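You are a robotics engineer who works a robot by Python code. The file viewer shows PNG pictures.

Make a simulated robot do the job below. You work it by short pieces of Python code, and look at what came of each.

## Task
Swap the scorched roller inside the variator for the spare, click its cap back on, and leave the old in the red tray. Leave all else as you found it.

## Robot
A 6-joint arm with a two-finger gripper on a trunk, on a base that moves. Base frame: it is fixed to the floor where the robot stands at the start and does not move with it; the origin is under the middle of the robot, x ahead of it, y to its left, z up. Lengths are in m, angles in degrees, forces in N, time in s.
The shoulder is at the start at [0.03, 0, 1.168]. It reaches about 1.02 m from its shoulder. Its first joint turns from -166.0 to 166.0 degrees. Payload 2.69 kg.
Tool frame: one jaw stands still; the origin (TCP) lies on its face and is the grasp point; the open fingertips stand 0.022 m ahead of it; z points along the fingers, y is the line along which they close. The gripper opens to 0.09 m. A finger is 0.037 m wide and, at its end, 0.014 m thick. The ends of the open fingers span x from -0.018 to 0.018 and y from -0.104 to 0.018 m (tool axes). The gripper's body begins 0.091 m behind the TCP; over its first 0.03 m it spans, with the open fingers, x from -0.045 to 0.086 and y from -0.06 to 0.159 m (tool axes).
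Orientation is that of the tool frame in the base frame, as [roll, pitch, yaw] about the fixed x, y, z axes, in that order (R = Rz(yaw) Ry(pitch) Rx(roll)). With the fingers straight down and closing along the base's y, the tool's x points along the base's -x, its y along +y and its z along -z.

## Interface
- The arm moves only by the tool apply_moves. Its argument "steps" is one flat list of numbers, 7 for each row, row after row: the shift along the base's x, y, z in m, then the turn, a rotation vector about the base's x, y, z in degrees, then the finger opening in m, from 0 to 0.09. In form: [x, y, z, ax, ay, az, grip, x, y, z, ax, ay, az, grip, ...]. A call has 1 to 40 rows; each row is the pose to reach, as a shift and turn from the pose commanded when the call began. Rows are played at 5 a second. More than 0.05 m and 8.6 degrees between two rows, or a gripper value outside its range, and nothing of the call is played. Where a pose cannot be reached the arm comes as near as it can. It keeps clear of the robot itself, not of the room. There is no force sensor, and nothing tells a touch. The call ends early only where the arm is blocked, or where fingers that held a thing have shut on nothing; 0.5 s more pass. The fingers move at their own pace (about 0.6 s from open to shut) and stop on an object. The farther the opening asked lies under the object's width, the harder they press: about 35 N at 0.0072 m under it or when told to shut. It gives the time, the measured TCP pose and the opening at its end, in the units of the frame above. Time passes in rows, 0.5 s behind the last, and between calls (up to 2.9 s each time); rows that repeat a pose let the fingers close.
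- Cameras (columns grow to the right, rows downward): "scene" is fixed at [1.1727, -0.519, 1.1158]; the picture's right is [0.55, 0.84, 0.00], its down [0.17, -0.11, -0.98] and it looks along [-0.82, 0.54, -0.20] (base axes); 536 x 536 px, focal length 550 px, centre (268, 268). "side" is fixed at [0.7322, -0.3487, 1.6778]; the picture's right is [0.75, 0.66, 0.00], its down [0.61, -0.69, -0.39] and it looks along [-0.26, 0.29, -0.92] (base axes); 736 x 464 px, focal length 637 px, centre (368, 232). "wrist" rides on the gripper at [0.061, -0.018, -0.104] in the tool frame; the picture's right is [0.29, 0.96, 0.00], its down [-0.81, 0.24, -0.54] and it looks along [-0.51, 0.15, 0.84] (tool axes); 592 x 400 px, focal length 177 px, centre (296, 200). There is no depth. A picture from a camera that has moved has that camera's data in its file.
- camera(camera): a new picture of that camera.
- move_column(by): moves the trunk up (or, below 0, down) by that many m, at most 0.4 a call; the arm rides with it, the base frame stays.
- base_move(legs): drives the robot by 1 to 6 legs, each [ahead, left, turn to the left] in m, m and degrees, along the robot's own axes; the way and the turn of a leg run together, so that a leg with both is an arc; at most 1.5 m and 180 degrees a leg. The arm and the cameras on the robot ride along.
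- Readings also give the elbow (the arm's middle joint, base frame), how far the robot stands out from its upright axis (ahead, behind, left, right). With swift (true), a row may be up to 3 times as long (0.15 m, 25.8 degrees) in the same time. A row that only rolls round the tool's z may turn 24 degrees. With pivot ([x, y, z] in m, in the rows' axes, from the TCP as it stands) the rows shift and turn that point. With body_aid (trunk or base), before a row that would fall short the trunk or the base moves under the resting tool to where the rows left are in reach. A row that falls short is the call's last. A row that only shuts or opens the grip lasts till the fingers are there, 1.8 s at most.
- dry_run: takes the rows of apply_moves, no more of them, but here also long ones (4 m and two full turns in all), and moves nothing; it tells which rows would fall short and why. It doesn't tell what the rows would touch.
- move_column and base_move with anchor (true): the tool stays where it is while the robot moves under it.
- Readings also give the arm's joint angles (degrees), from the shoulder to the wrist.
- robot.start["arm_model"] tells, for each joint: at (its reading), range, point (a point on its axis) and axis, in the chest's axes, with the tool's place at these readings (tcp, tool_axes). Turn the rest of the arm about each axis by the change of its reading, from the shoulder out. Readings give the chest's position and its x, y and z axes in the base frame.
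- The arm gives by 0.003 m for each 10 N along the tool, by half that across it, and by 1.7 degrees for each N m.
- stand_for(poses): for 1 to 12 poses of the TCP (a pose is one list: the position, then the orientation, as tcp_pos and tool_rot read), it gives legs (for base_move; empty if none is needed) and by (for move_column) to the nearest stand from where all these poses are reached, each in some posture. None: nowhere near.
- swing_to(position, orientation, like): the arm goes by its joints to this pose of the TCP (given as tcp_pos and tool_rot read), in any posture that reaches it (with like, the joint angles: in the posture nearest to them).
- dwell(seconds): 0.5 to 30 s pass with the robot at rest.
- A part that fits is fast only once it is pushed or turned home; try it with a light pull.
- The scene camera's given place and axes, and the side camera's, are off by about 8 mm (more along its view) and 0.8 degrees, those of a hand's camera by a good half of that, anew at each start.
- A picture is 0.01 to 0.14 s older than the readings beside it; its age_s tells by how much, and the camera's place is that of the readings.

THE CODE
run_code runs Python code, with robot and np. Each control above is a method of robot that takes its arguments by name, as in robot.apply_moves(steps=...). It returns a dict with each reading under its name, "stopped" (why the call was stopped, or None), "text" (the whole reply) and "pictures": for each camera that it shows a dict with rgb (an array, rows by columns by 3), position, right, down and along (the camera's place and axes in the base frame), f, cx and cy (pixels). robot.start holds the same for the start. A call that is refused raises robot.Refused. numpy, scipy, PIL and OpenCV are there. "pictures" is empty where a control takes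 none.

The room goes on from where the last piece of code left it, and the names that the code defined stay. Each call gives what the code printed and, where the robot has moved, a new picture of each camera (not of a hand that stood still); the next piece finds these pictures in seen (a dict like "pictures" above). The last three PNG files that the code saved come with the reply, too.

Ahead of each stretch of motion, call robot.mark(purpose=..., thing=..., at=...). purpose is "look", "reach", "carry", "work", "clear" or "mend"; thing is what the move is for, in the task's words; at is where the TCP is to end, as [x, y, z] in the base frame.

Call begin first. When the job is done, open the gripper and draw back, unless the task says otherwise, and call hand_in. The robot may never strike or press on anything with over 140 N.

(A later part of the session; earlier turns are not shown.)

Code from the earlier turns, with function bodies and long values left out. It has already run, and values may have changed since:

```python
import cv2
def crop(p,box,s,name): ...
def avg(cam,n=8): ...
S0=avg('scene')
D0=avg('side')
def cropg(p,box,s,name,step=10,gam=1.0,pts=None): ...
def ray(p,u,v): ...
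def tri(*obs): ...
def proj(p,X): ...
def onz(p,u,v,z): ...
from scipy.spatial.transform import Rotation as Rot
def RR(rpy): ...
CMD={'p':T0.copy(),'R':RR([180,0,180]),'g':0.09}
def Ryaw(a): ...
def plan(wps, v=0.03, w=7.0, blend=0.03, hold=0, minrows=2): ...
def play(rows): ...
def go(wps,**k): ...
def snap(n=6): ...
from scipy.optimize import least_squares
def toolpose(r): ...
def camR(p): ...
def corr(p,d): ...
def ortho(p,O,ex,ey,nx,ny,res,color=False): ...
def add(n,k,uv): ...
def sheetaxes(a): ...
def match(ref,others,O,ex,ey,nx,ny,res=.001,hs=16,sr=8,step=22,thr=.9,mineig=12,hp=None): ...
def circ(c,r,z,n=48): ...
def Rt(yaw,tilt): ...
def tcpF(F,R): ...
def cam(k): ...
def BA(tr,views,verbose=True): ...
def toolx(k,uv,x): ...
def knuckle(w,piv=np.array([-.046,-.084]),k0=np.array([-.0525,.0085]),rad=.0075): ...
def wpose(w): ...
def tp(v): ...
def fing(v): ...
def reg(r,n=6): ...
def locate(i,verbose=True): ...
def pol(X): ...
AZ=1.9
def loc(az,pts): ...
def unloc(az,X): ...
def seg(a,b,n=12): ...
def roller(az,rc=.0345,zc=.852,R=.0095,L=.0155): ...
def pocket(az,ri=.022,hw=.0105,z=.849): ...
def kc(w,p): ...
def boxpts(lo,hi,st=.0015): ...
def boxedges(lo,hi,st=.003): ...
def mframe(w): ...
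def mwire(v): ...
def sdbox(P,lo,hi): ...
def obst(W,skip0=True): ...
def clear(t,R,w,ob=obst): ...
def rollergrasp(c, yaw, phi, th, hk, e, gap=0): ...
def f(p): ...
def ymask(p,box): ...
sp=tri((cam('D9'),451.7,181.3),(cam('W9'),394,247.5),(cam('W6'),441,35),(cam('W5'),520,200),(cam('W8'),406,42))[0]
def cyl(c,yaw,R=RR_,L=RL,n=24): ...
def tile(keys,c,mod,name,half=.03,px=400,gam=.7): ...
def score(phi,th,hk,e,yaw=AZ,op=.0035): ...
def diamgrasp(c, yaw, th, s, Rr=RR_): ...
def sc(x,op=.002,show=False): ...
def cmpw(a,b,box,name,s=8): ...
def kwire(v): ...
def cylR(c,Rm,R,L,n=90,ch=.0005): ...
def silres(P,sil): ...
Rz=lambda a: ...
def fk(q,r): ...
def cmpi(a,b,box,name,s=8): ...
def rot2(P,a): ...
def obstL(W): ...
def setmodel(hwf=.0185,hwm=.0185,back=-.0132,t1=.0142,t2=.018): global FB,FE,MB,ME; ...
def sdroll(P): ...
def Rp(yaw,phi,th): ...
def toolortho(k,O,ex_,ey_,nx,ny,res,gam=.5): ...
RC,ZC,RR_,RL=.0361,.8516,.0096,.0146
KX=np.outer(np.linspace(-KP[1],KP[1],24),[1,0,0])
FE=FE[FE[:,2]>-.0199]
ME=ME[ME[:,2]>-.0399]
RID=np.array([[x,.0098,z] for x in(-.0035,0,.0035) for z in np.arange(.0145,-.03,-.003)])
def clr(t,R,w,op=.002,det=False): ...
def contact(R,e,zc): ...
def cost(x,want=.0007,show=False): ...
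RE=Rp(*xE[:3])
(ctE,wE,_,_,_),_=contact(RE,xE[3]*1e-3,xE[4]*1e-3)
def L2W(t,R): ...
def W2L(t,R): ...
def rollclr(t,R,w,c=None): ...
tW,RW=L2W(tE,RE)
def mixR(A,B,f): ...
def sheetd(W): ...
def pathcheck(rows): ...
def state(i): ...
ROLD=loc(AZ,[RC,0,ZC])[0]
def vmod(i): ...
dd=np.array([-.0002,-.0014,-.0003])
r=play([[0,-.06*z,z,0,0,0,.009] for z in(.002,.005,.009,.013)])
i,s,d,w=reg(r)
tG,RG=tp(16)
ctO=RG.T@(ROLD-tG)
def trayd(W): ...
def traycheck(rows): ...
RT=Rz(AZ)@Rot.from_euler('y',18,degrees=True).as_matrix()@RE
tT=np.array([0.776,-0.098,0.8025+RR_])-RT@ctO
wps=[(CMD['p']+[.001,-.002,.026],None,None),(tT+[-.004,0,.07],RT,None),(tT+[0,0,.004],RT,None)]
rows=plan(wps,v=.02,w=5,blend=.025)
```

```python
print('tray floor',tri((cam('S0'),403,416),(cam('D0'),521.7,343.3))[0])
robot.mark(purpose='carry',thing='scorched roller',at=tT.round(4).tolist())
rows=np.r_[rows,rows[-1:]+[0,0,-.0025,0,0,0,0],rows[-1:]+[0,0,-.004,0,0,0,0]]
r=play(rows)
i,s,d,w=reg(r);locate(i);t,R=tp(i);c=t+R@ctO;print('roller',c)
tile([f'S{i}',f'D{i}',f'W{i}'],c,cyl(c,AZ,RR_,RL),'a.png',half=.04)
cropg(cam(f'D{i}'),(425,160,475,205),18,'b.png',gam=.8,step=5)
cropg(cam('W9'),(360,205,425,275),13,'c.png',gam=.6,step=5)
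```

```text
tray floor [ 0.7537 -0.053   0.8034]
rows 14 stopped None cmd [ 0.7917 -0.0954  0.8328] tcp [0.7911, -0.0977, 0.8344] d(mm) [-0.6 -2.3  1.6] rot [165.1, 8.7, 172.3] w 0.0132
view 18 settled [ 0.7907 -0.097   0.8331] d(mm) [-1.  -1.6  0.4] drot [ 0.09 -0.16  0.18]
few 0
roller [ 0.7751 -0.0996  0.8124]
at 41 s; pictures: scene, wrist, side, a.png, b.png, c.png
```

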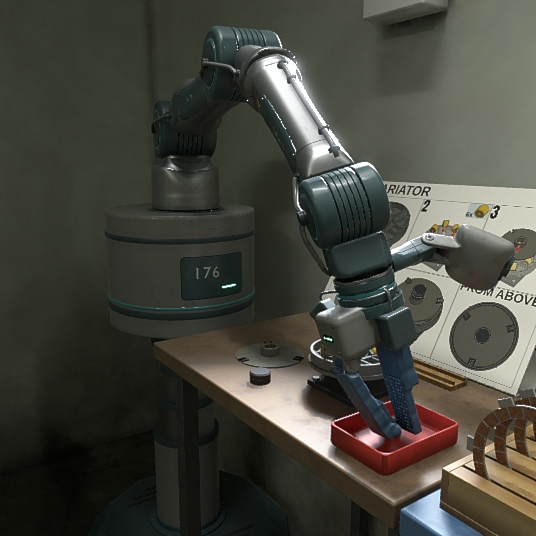

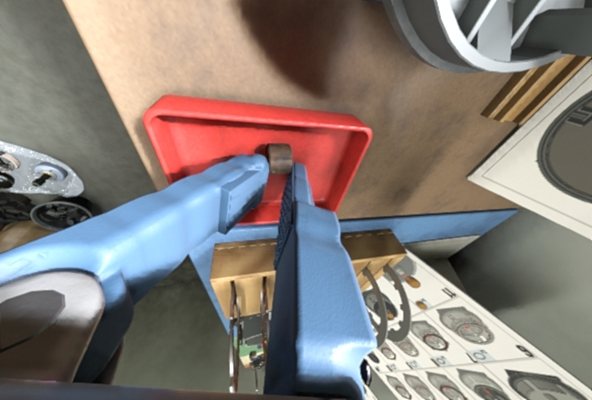

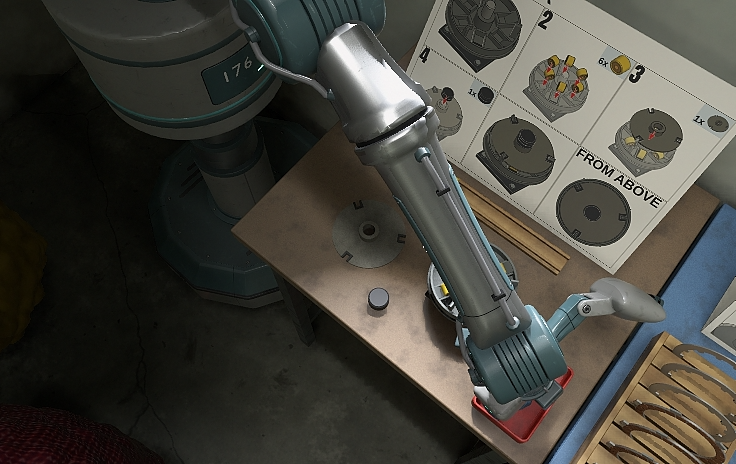

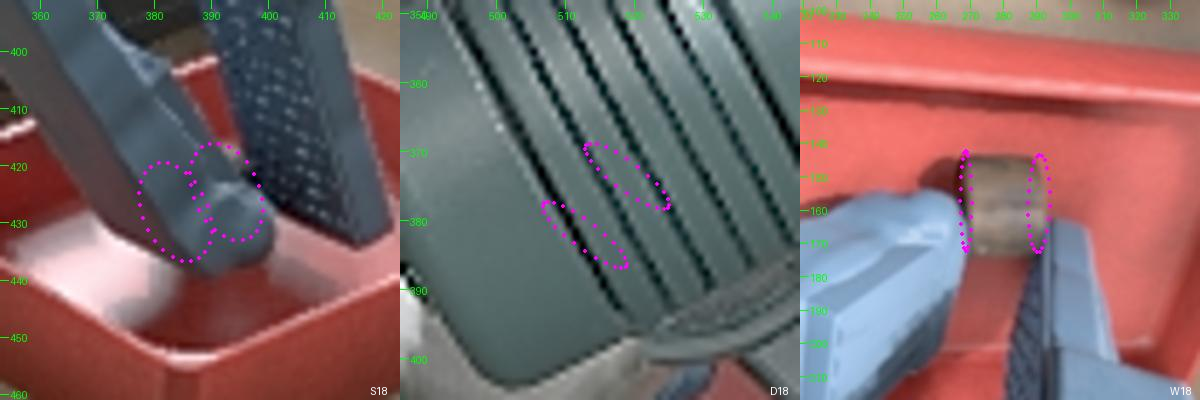

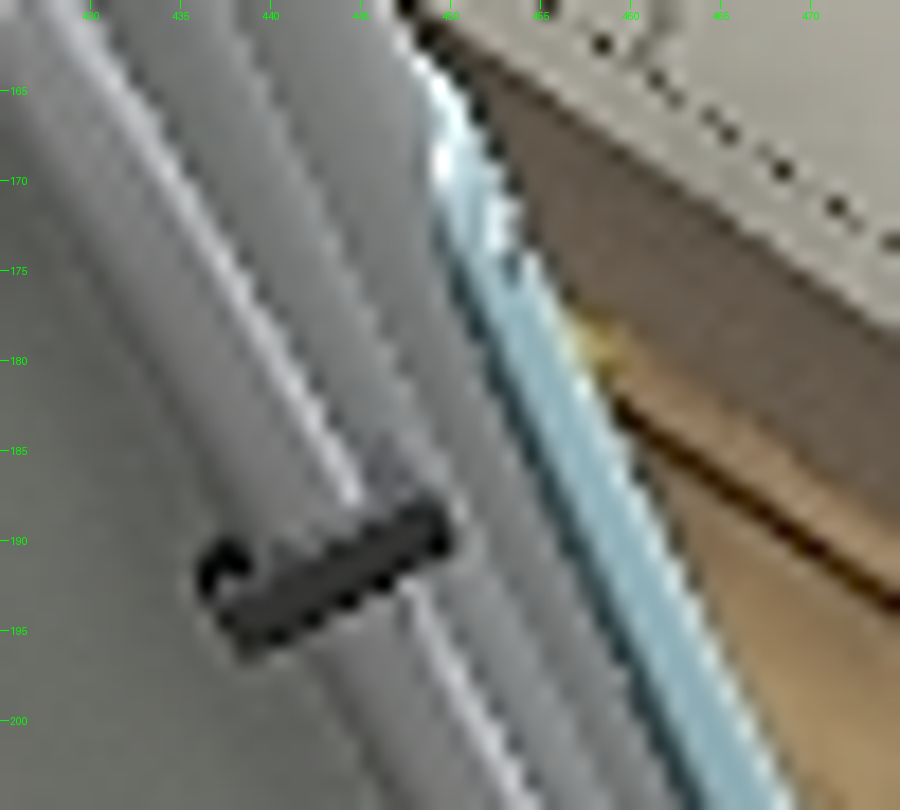

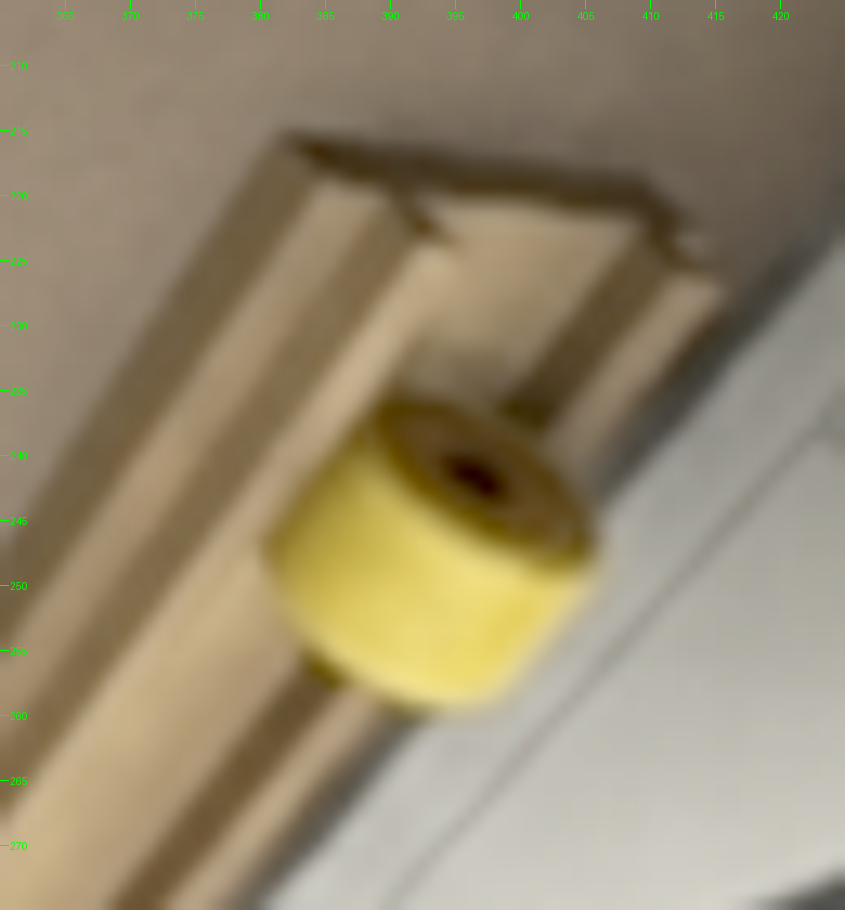

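```python
def yellowsil(k,c,half=.018,thr=None,n=24):
    p=cam(k);u,v=proj(p,c);h=int(max(10,1.6*half*p['f']/((np.array(c)-p['position'])@p['along'])));x0,y0=max(0,int(u)-h),max(0,int(v)-h)
    a=cv2.resize(p['rgb'][y0:int(v)+h,x0:int(u)+h].astype(np.float32),None,fx=5,fy=5,interpolation=cv2.INTER_CUBIC)
    y=(a[...,1]-a[...,2]-1.2*np.maximum(a[...,0]-a[...,1],0))/(a[...,1]+10)
    m=(y>(thr or .5*np.percentile(y,97))).astype(np.uint8);nl,lab=cv2.connectedComponents(m);l=lab[int((v-y0)*5),int((u-x0)*5)]
    if l==0:l=1+np.argmax(np.bincount(lab.ravel())[1:])
    mm=np.zeros_like(m);cv2.fillConvexPoly(mm,cv2.convexHull(np.argwhere(lab==l)[:,::-1].astype(np.int32)),1)
    ct=max(cv2.findContours(mm,cv2.RETR_EXTERNAL,cv2.CHAIN_APPROX_NONE)[0],key=len)[:,0]
    return (ct[np.linspace(0,len(ct)-1,n,endpoint=False).astype(int)]+.5)/5+[x0,y0]
ks=['D9','W9','W6','W5','W8','W1','W4','W2']
sil={k:yellowsil(k,sp) for k in ks}
s_=least_squares(lambda p:silres(cylR(p[:3],Rz(p[5]*1e3),p[3],p[4]),sil),[*sp,RR_,RL,.092],x_scale=.001,loss='soft_l1',f_scale=.4);print(s_.x,np.sqrt(np.mean(s_.fun**2)));SP=s_.x[:3].copy()
tile(ks[:6],SP,cyl(SP,s_.x[5]*1e3,*s_.x[3:5]),'a.png')
RS_=Rz(AZ+90)@RE;tS=SP-RS_@ctE-[0,0,.0006];print(tS)
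R_=CMD['R']
wps=[(CMD['p']+[0,.001,.03],None,None),(CMD['p']+[-.005,0,.125],mixR(R_,RS_,.15),.02),(tS+[.005,-.012,.115],mixR(R_,RS_,.92),.02),(tS+[0,-.002,.045],RS_,.02),(tS+[0,0,.018],RS_,.02)]
rows=plan(wps,v=.03,w=7.5,blend=.04);pathcheck(rows)
```

```text
[0.5276 0.0721 0.8187 0.0101 0.0153 0.0911] 1.0821979367878527
[0.5248 0.0805 0.8426]
fingers/body/sheet/table mm
[[ 72  73  76  85  94  88  76  59  50  45  44  55  64  75  87  79  69  64  62]
 [ 53  69  96 124 147 151 146 141 136 132 127 119 116 116 111  84  55  38  30]
 [142 152 170 188 204 201 190 181 171 155 141 126 112  98  79  59  41  29  24]
 [ 20  40  69  98 123 132 131 131 130 130 130 130 130 129 118  92  63  43  33]]
every row is in reach
at 41 s; pictures: scene, wrist, side, a.png
```

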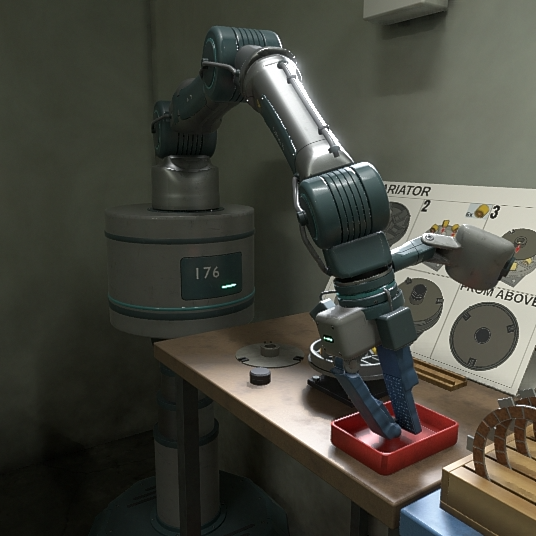

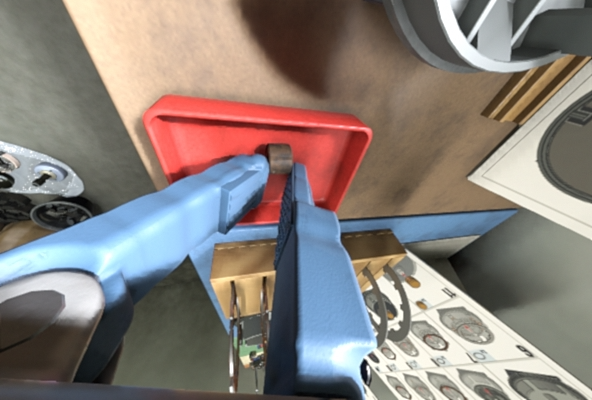

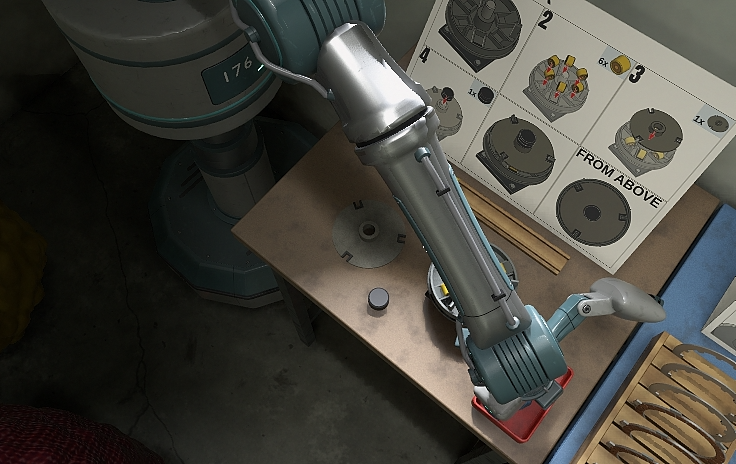

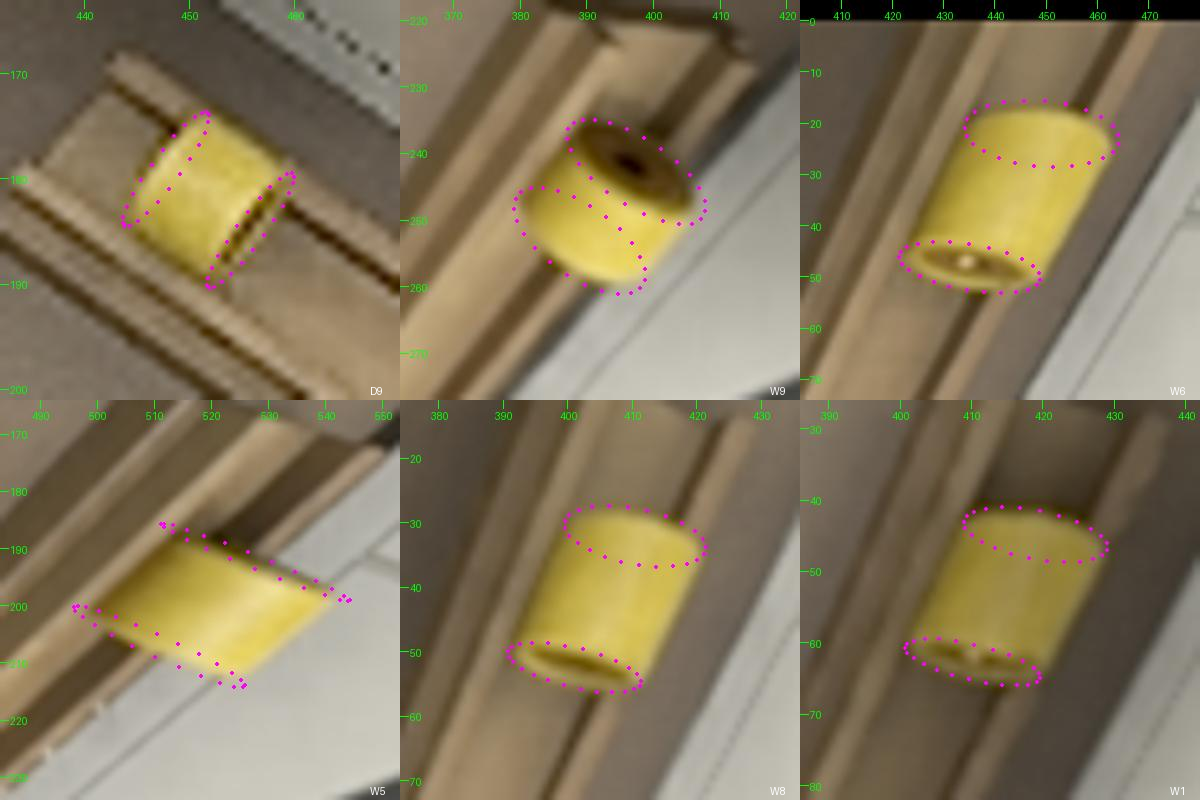

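```python
SP=np.array([0.5274,0.0722,0.8188])
RS_=Rz(AZ+90)@Rot.from_euler('y',8,degrees=True).as_matrix()@RE;tS=SP-RS_@ctE-[0,0,.0006];print(tS)
robot.mark(purpose='clear',thing='scorched roller',at=(CMD['p']+[0,0,.06]).round(4).tolist())
r=play([[0,0,0,0,0,0,.014],[0,.0005,0,0,0,0,.02],[0,.002,.001,0,0,0,.02]])
R_=CMD['R']
wps=[(CMD['p']+[0,.001,.03],None,None),(CMD['p']+[-.005,0,.115],mixR(R_,RS_,.15),.02),(tS+[.005,-.012,.105],mixR(R_,RS_,.92),.02),(tS+[-.001,-.002,.045],RS_,.02),(tS+[-.001,0,.018],RS_,.02)]
rows=plan(wps,v=.03,w=7.5,blend=.04);pathcheck(np.r_[rows,rows[-1:]+[0,0,-.018,0,0,0,0]])
robot.mark(purpose='reach',thing='spare roller',at=tS.round(4).tolist())
r=play(rows);print(r['joint angles'])
i,s,d,w=reg(r);locate(i);t,R=tp(i);print('spare in tool',R.T@(SP-t),'to go',tS-t)
mod=np.r_[cyl(SP,AZ+90,.0093,RL),kwire(i)]
tile([f'S{i}',f'D{i}'],SP,mod,'a.png',half=.045,px=550)
cropg(w,(225,100,345,210),9,'b.png',gam=.7,pts=proj(cam(f'W{i}'),mod))
```

```text
[0.5245 0.0839 0.8413]
rows 3 stopped None cmd [ 0.7917 -0.0934  0.8338] tcp [0.7903, -0.0947, 0.8334] d(mm) [-1.4 -1.3 -0.4] rot [165.2, 8.5, 172.3] w 0.0199
fingers/body/sheet/table mm
[[ 71  72  75  82  86  78  66  50  41  36  36  47  56  67  82  82  74  68  67  64]
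 [ 53  69  95 123 142 145 141 137 133 130 122 116 114 115 115  93  65  47  39  27]
 [141 150 167 184 196 186 173 162 153 145 133 119 105  91  74  54  37  25  20  11]
 [ 20  39  67  95 118 124 123 123 122 122 121 121 121 121 113  90  62  43  34  16]]
every row is in reach
rows 19 stopped None cmd [0.5235 0.0839 0.8593] tcp [0.5226, 0.083, 0.8604] d(mm) [-0.9 -0.9  1.1] rot [163.5, 18.2, -98.4] w 0.0199
[-0.2, 50.7, 0.0, 102.1, 28.5, 45.3, -107.4]
view 19 settled [0.5243 0.082  0.8611] d(mm) [ 0.8 -1.9  1.8] drot [-0.24  0.09 -0.02]
located 19 38 rms 0.32 [0.5226 0.0822 0.8605] vs cmd(mm) [-0.9 -1.8  1.2] drot [-0.3   0.16 -0.06]
spare in tool [ 0.0216 -0.0165  0.0335] to go [ 0.0019  0.0018 -0.0192]
at 47 s; pictures: scene, wrist, side, a.png, b.png
```

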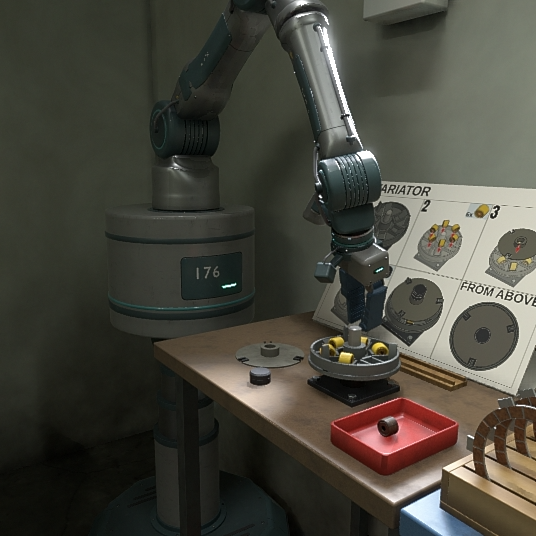

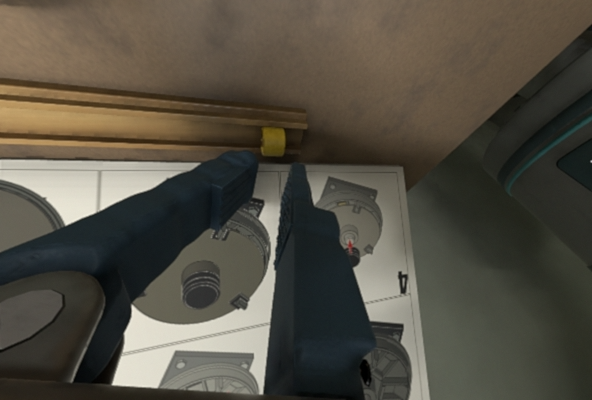

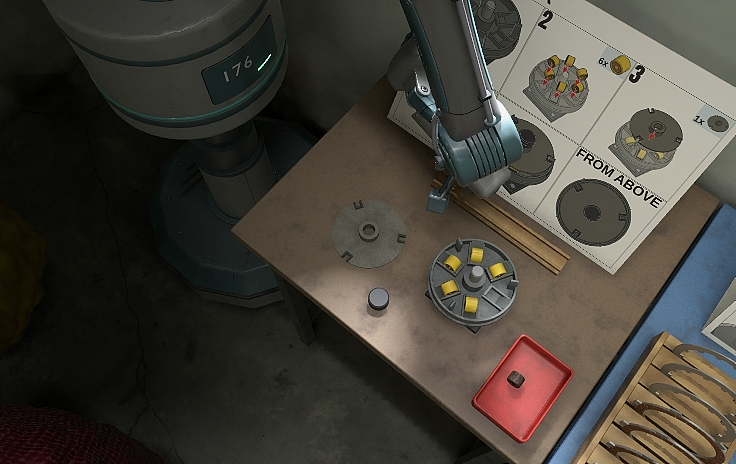

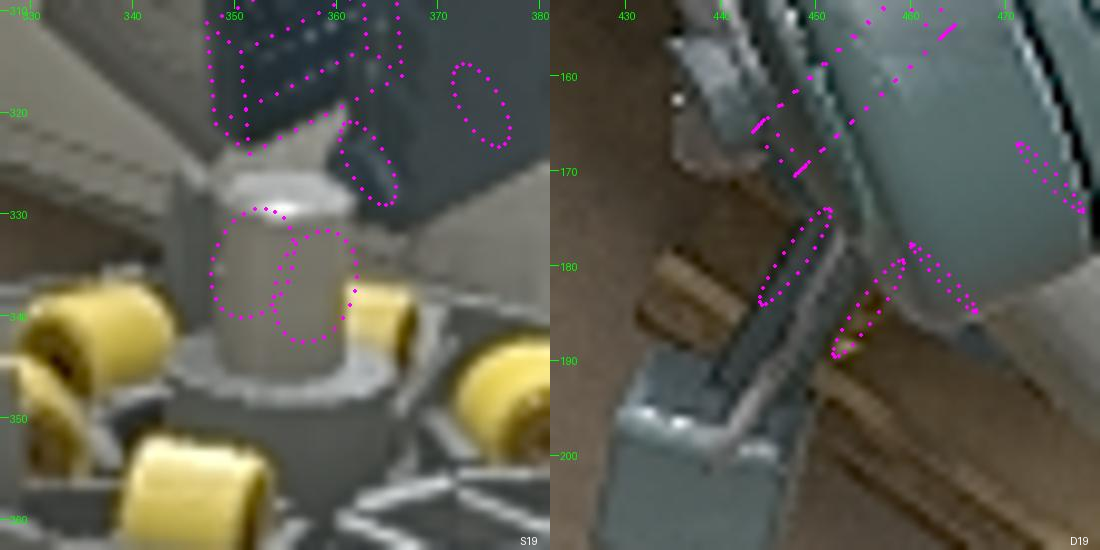

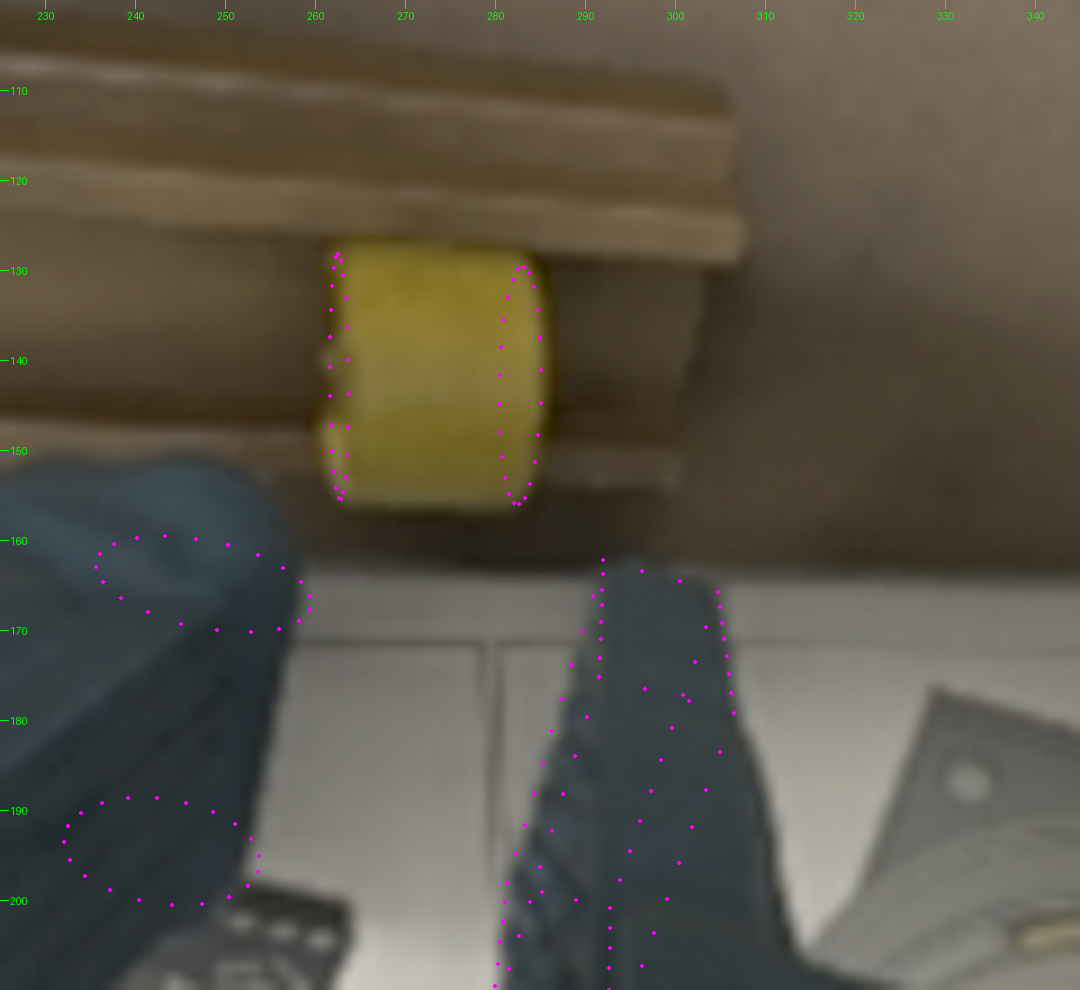

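```python
cropg(d,(470,270,525,320),16,'c.png',gam=.8)
dd=tS-t+[-.001,-.0006,0]
r=play([[dd[0]*a,dd[1]*a,dd[2]*b,0,0,0,.02] for a,b in((.4,.22),(.7,.5),(.9,.74),(1,.91),(1,1))])
i,s,d,w=reg(r);locate(i);t,R=tp(i);print('spare in tool',R.T@(SP-t),'to go',tS-t)
mod=np.r_[cyl(SP,AZ+90,.0098,.015),kwire(i)]
cropg(w,(235,120,335,200),11,'b.png',gam=.7,pts=proj(cam(f'W{i}'),mod))
```

```text
rows 5 stopped None cmd [0.5244 0.0851 0.84  ] tcp [0.5239, 0.0847, 0.8406] d(mm) [-0.5 -0.4  0.6] rot [163.5, 18.2, -98.5] w 0.0199
view 20 settled [0.5242 0.0851 0.8405] d(mm) [-0.3  0.   0.5] drot [-0.19  0.02 -0.1 ]
located 20 34 rms 0.35 [0.5229 0.084  0.8409] vs cmd(mm) [-1.5 -1.1  0.9] drot [-0.27  0.09 -0.2 ]
spare in tool [ 0.0173 -0.0109  0.0151] to go [ 0.0016 -0.      0.0004]
at 48 s; pictures: scene, wrist, side, c.png, b.png
```

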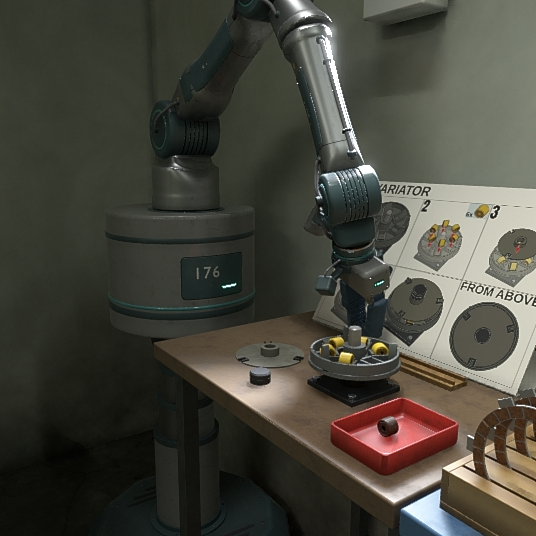

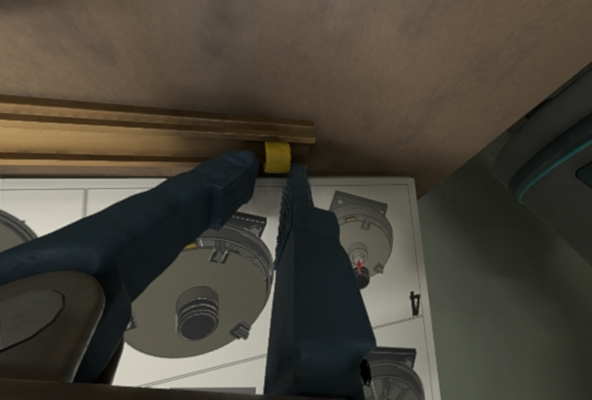

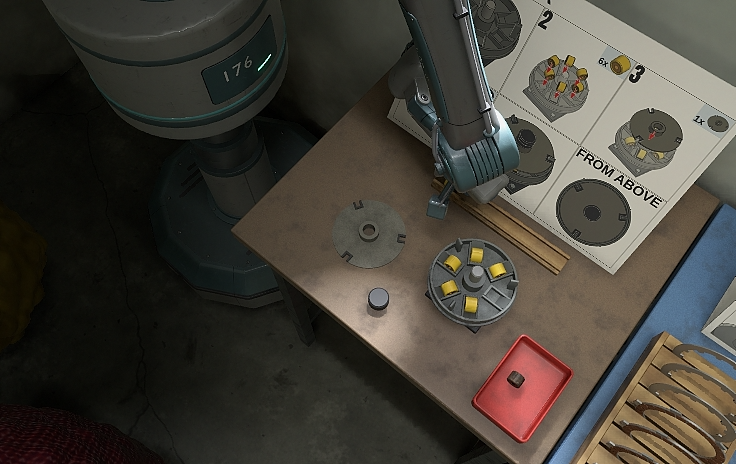

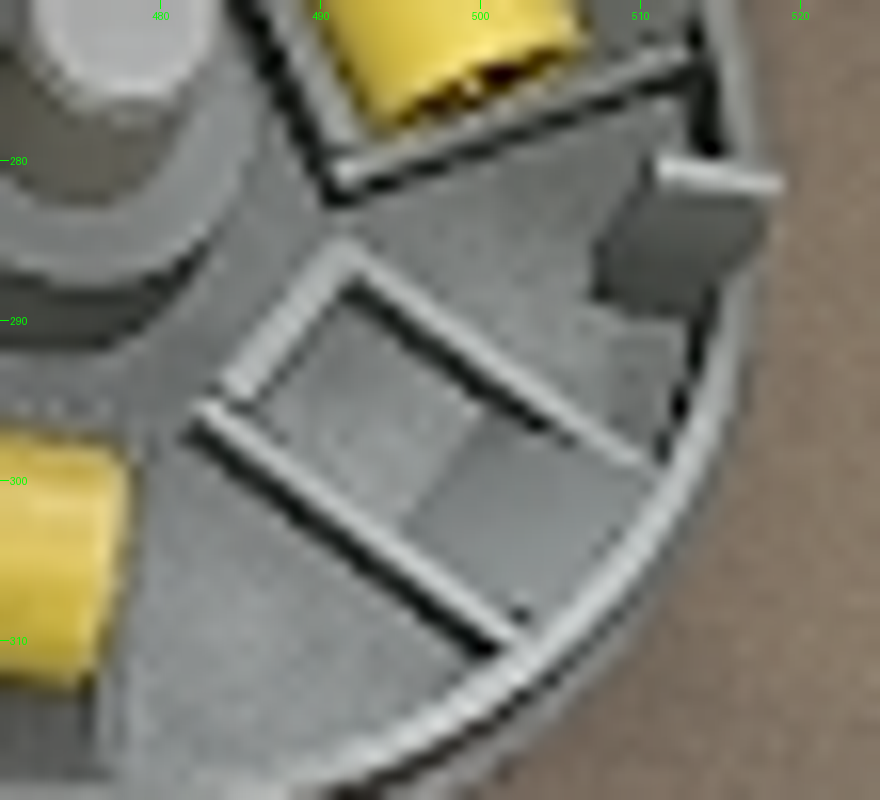

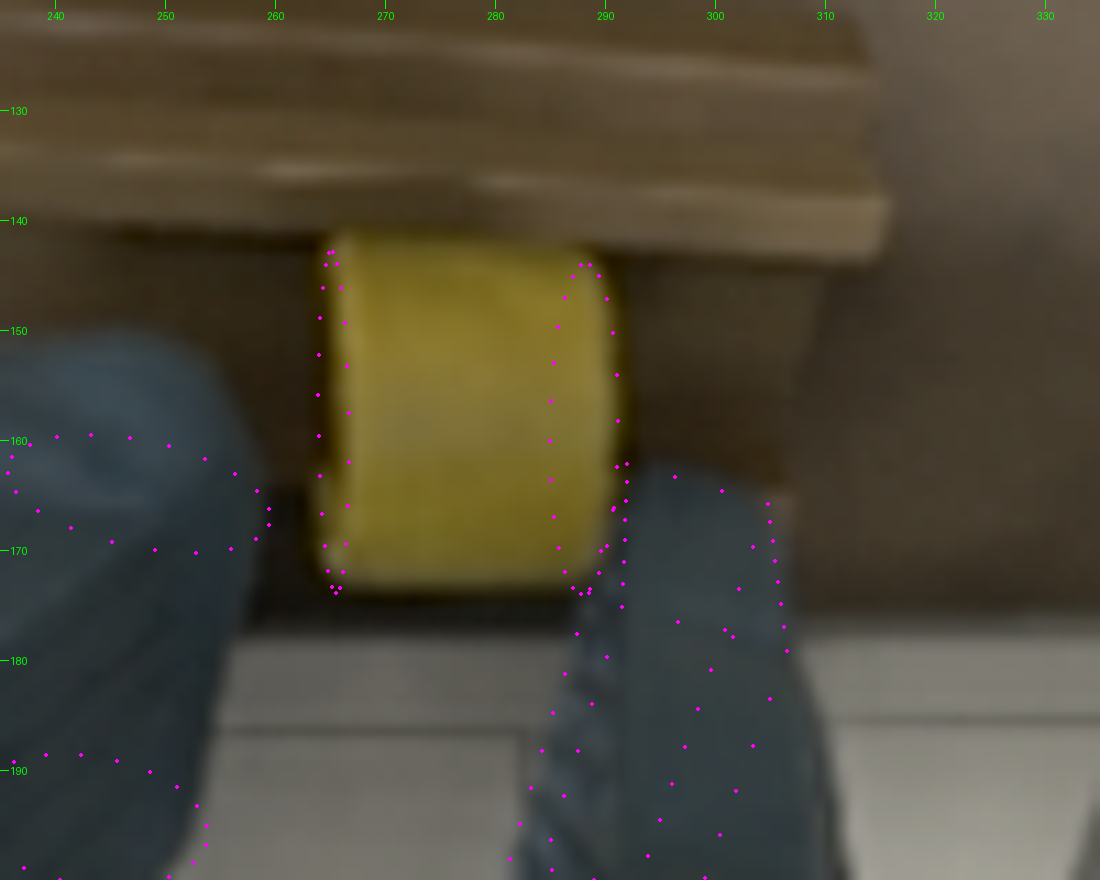

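```python
dd=np.array([.0013,-.0002,0])
r=play([[*dd,0,0,0,.016],[*dd,0,0,0,.0125],[*dd,0,0,0,.009]])
assert r['width']>.012
i,s,d,w=reg(r);locate(i);t,R=tp(i);ctS=R.T@(SP-t);print('spare in tool',ctS)
cropg(w,(235,120,335,200),9,'a.png',gam=.7,pts=proj(cam(f'W{i}'),cyl(SP,AZ+90,.0098,.015)))
robot.mark(purpose='carry',thing='spare roller',at=tW.round(4).tolist())
R_=CMD['R']
tP=ROLD-RW@ctS
wps=[(CMD['p']+[0,-.002,.03],None,None),(CMD['p']+[.01,-.012,.105],mixR(R_,RW,.12),None),(tP+[0,-.002,.07],mixR(R_,RW,.93),None),(tP+[0,0,.032],RW,None)]
rows=plan(wps,v=.024,w=7,blend=.03);rows=np.r_[rows,rows[-1:]+[0,0,-.007,0,0,0,0],rows[-1:]+[0,0,-.013,0,0,0,0],rows[-1:]+[0,0,-.017,0,0,0,0]];pathcheck(rows);traycheck(rows)
```

```text
rows 3 stopped None cmd [0.5257 0.0849 0.84  ] tcp [0.525, 0.0837, 0.8412] d(mm) [-0.7 -1.2  1.2] rot [163.5, 18.7, -98.5] w 0.0133
view 21 settled [0.526  0.0845 0.8407] d(mm) [ 0.3 -0.4  0.7] drot [ 0.16 -0.11 -0.14]
located 21 36 rms 0.37 [0.5247 0.0836 0.841 ] vs cmd(mm) [-1.  -1.3  1. ] drot [ 0.04 -0.06 -0.23]
spare in tool [ 0.0174 -0.0091  0.0156]
fingers/body/sheet/table mm
[[ 66  68  73  79  85  79  68  59  54  51  40  35  35  36  39  35  21  14   7   3   3]
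 [ 29  42  65  88 111 117 116 116 116 118 120 122 123 122 117 102  87  80  74  69  66]
 [ 14  23  37  51  66  80  90  99 110 120 126 131 138 138 138 132 121 116 113 110 108]
 [ 24  39  63  86 108 119 120 120 120 120 120 120 120 120 118 106  90  82  75  69  65]]
every row is in reach
fingers-tray / roller-tray / roller-variator
[[200 202 205 211 215 210 198 185 170 156 143 132 124 118 111  96  82  75  68  63  59]
 [234 234 234 235 236 226 212 196 182 167 154 140 128 117 106  90  77  71  66  62  60]
 [ 97  96  95  96  95  86  74  62  52  46  45  36  29  27  27  24  18  16  13  12   9]]
at 49 s; pictures: scene, wrist, side, a.png
```

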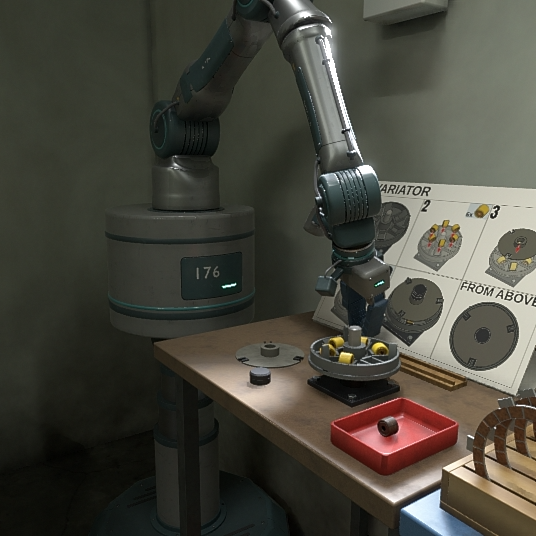

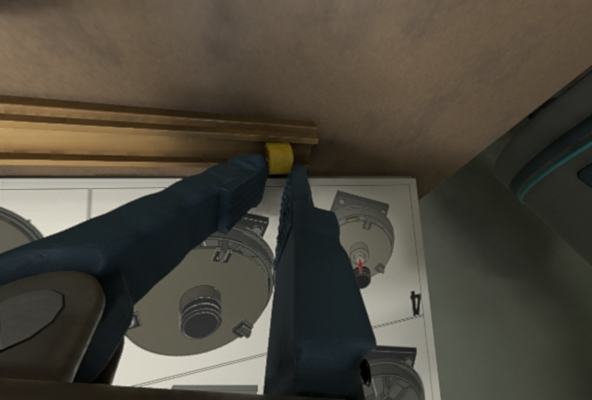

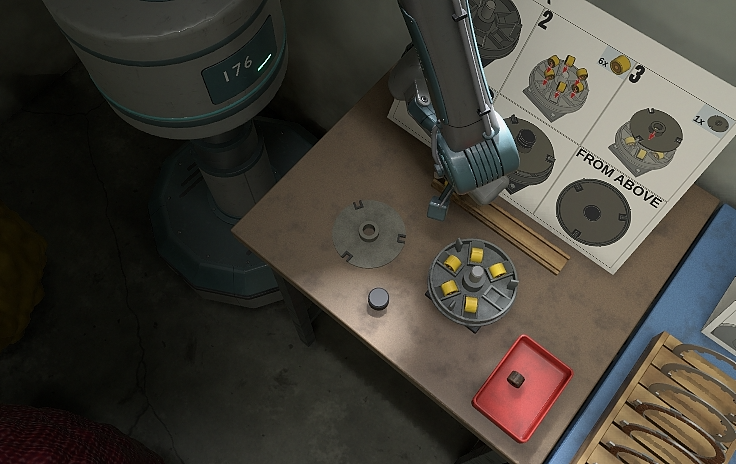

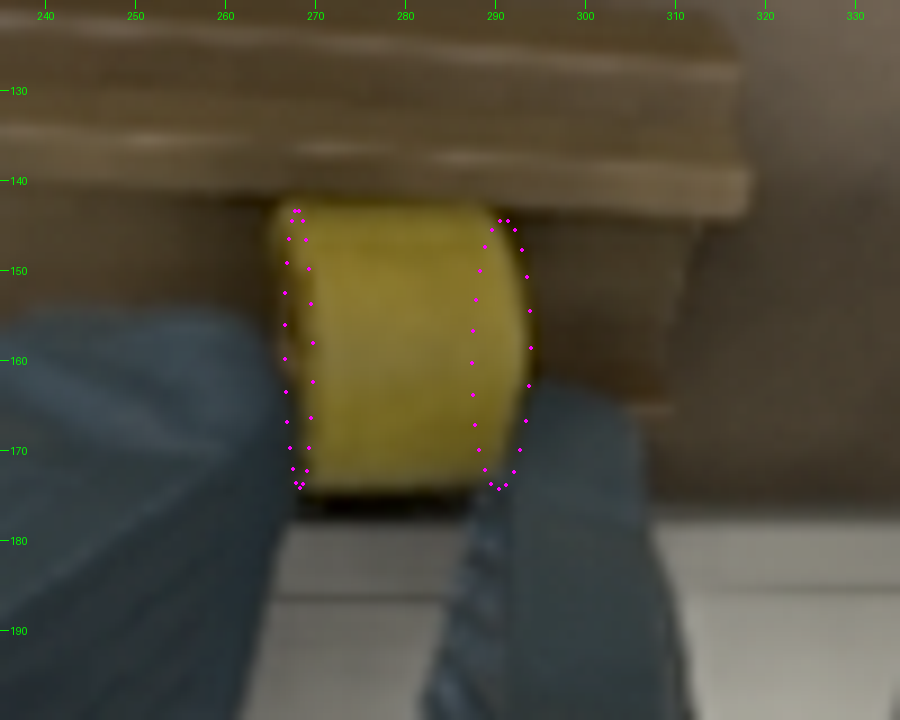

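```python
r=play([[0,-.07*z,z,0,0,0,.009] for z in(.003,.008,.014)])
i,s,d,w=reg(r);locate(i);t,R=tp(i)
RrS=tp(21)[1].T@Rz(AZ+90)
def inhand(i,ct,Rr):
    t,R=tp(i);return t+(ct+cyl([0,0,0],0,.0098,.015)@Rr.T)@R.T
cropg(w,(245,125,315,190),14,'a.png',gam=.7,pts=proj(cam(f'W{i}'),inhand(i,ctS,RrS)))
cmpw(21,22,(245,125,315,190),'b.png',10)
cropg(s,(335,300,385,345),16,'c.png',gam=.7,pts=proj(s,inhand(i,ctS,RrS)))
```

```text
rows 3 stopped None cmd [0.5257 0.0839 0.854 ] tcp [0.5245, 0.084, 0.854] d(mm) [-1.2  0.1 -0. ] rot [163.5, 18.7, -98.4] w 0.0133
view 22 settled [0.5254 0.0842 0.8539] d(mm) [-0.4  0.3 -0.1] drot [ 0.2  -0.11 -0.11]
located 22 35 rms 0.52 [0.5243 0.0832 0.8544] vs cmd(mm) [-1.4 -0.7  0.4] drot [ 0.11 -0.07 -0.05]
at 50 s; pictures: scene, wrist, side, a.png, b.png, c.png
```

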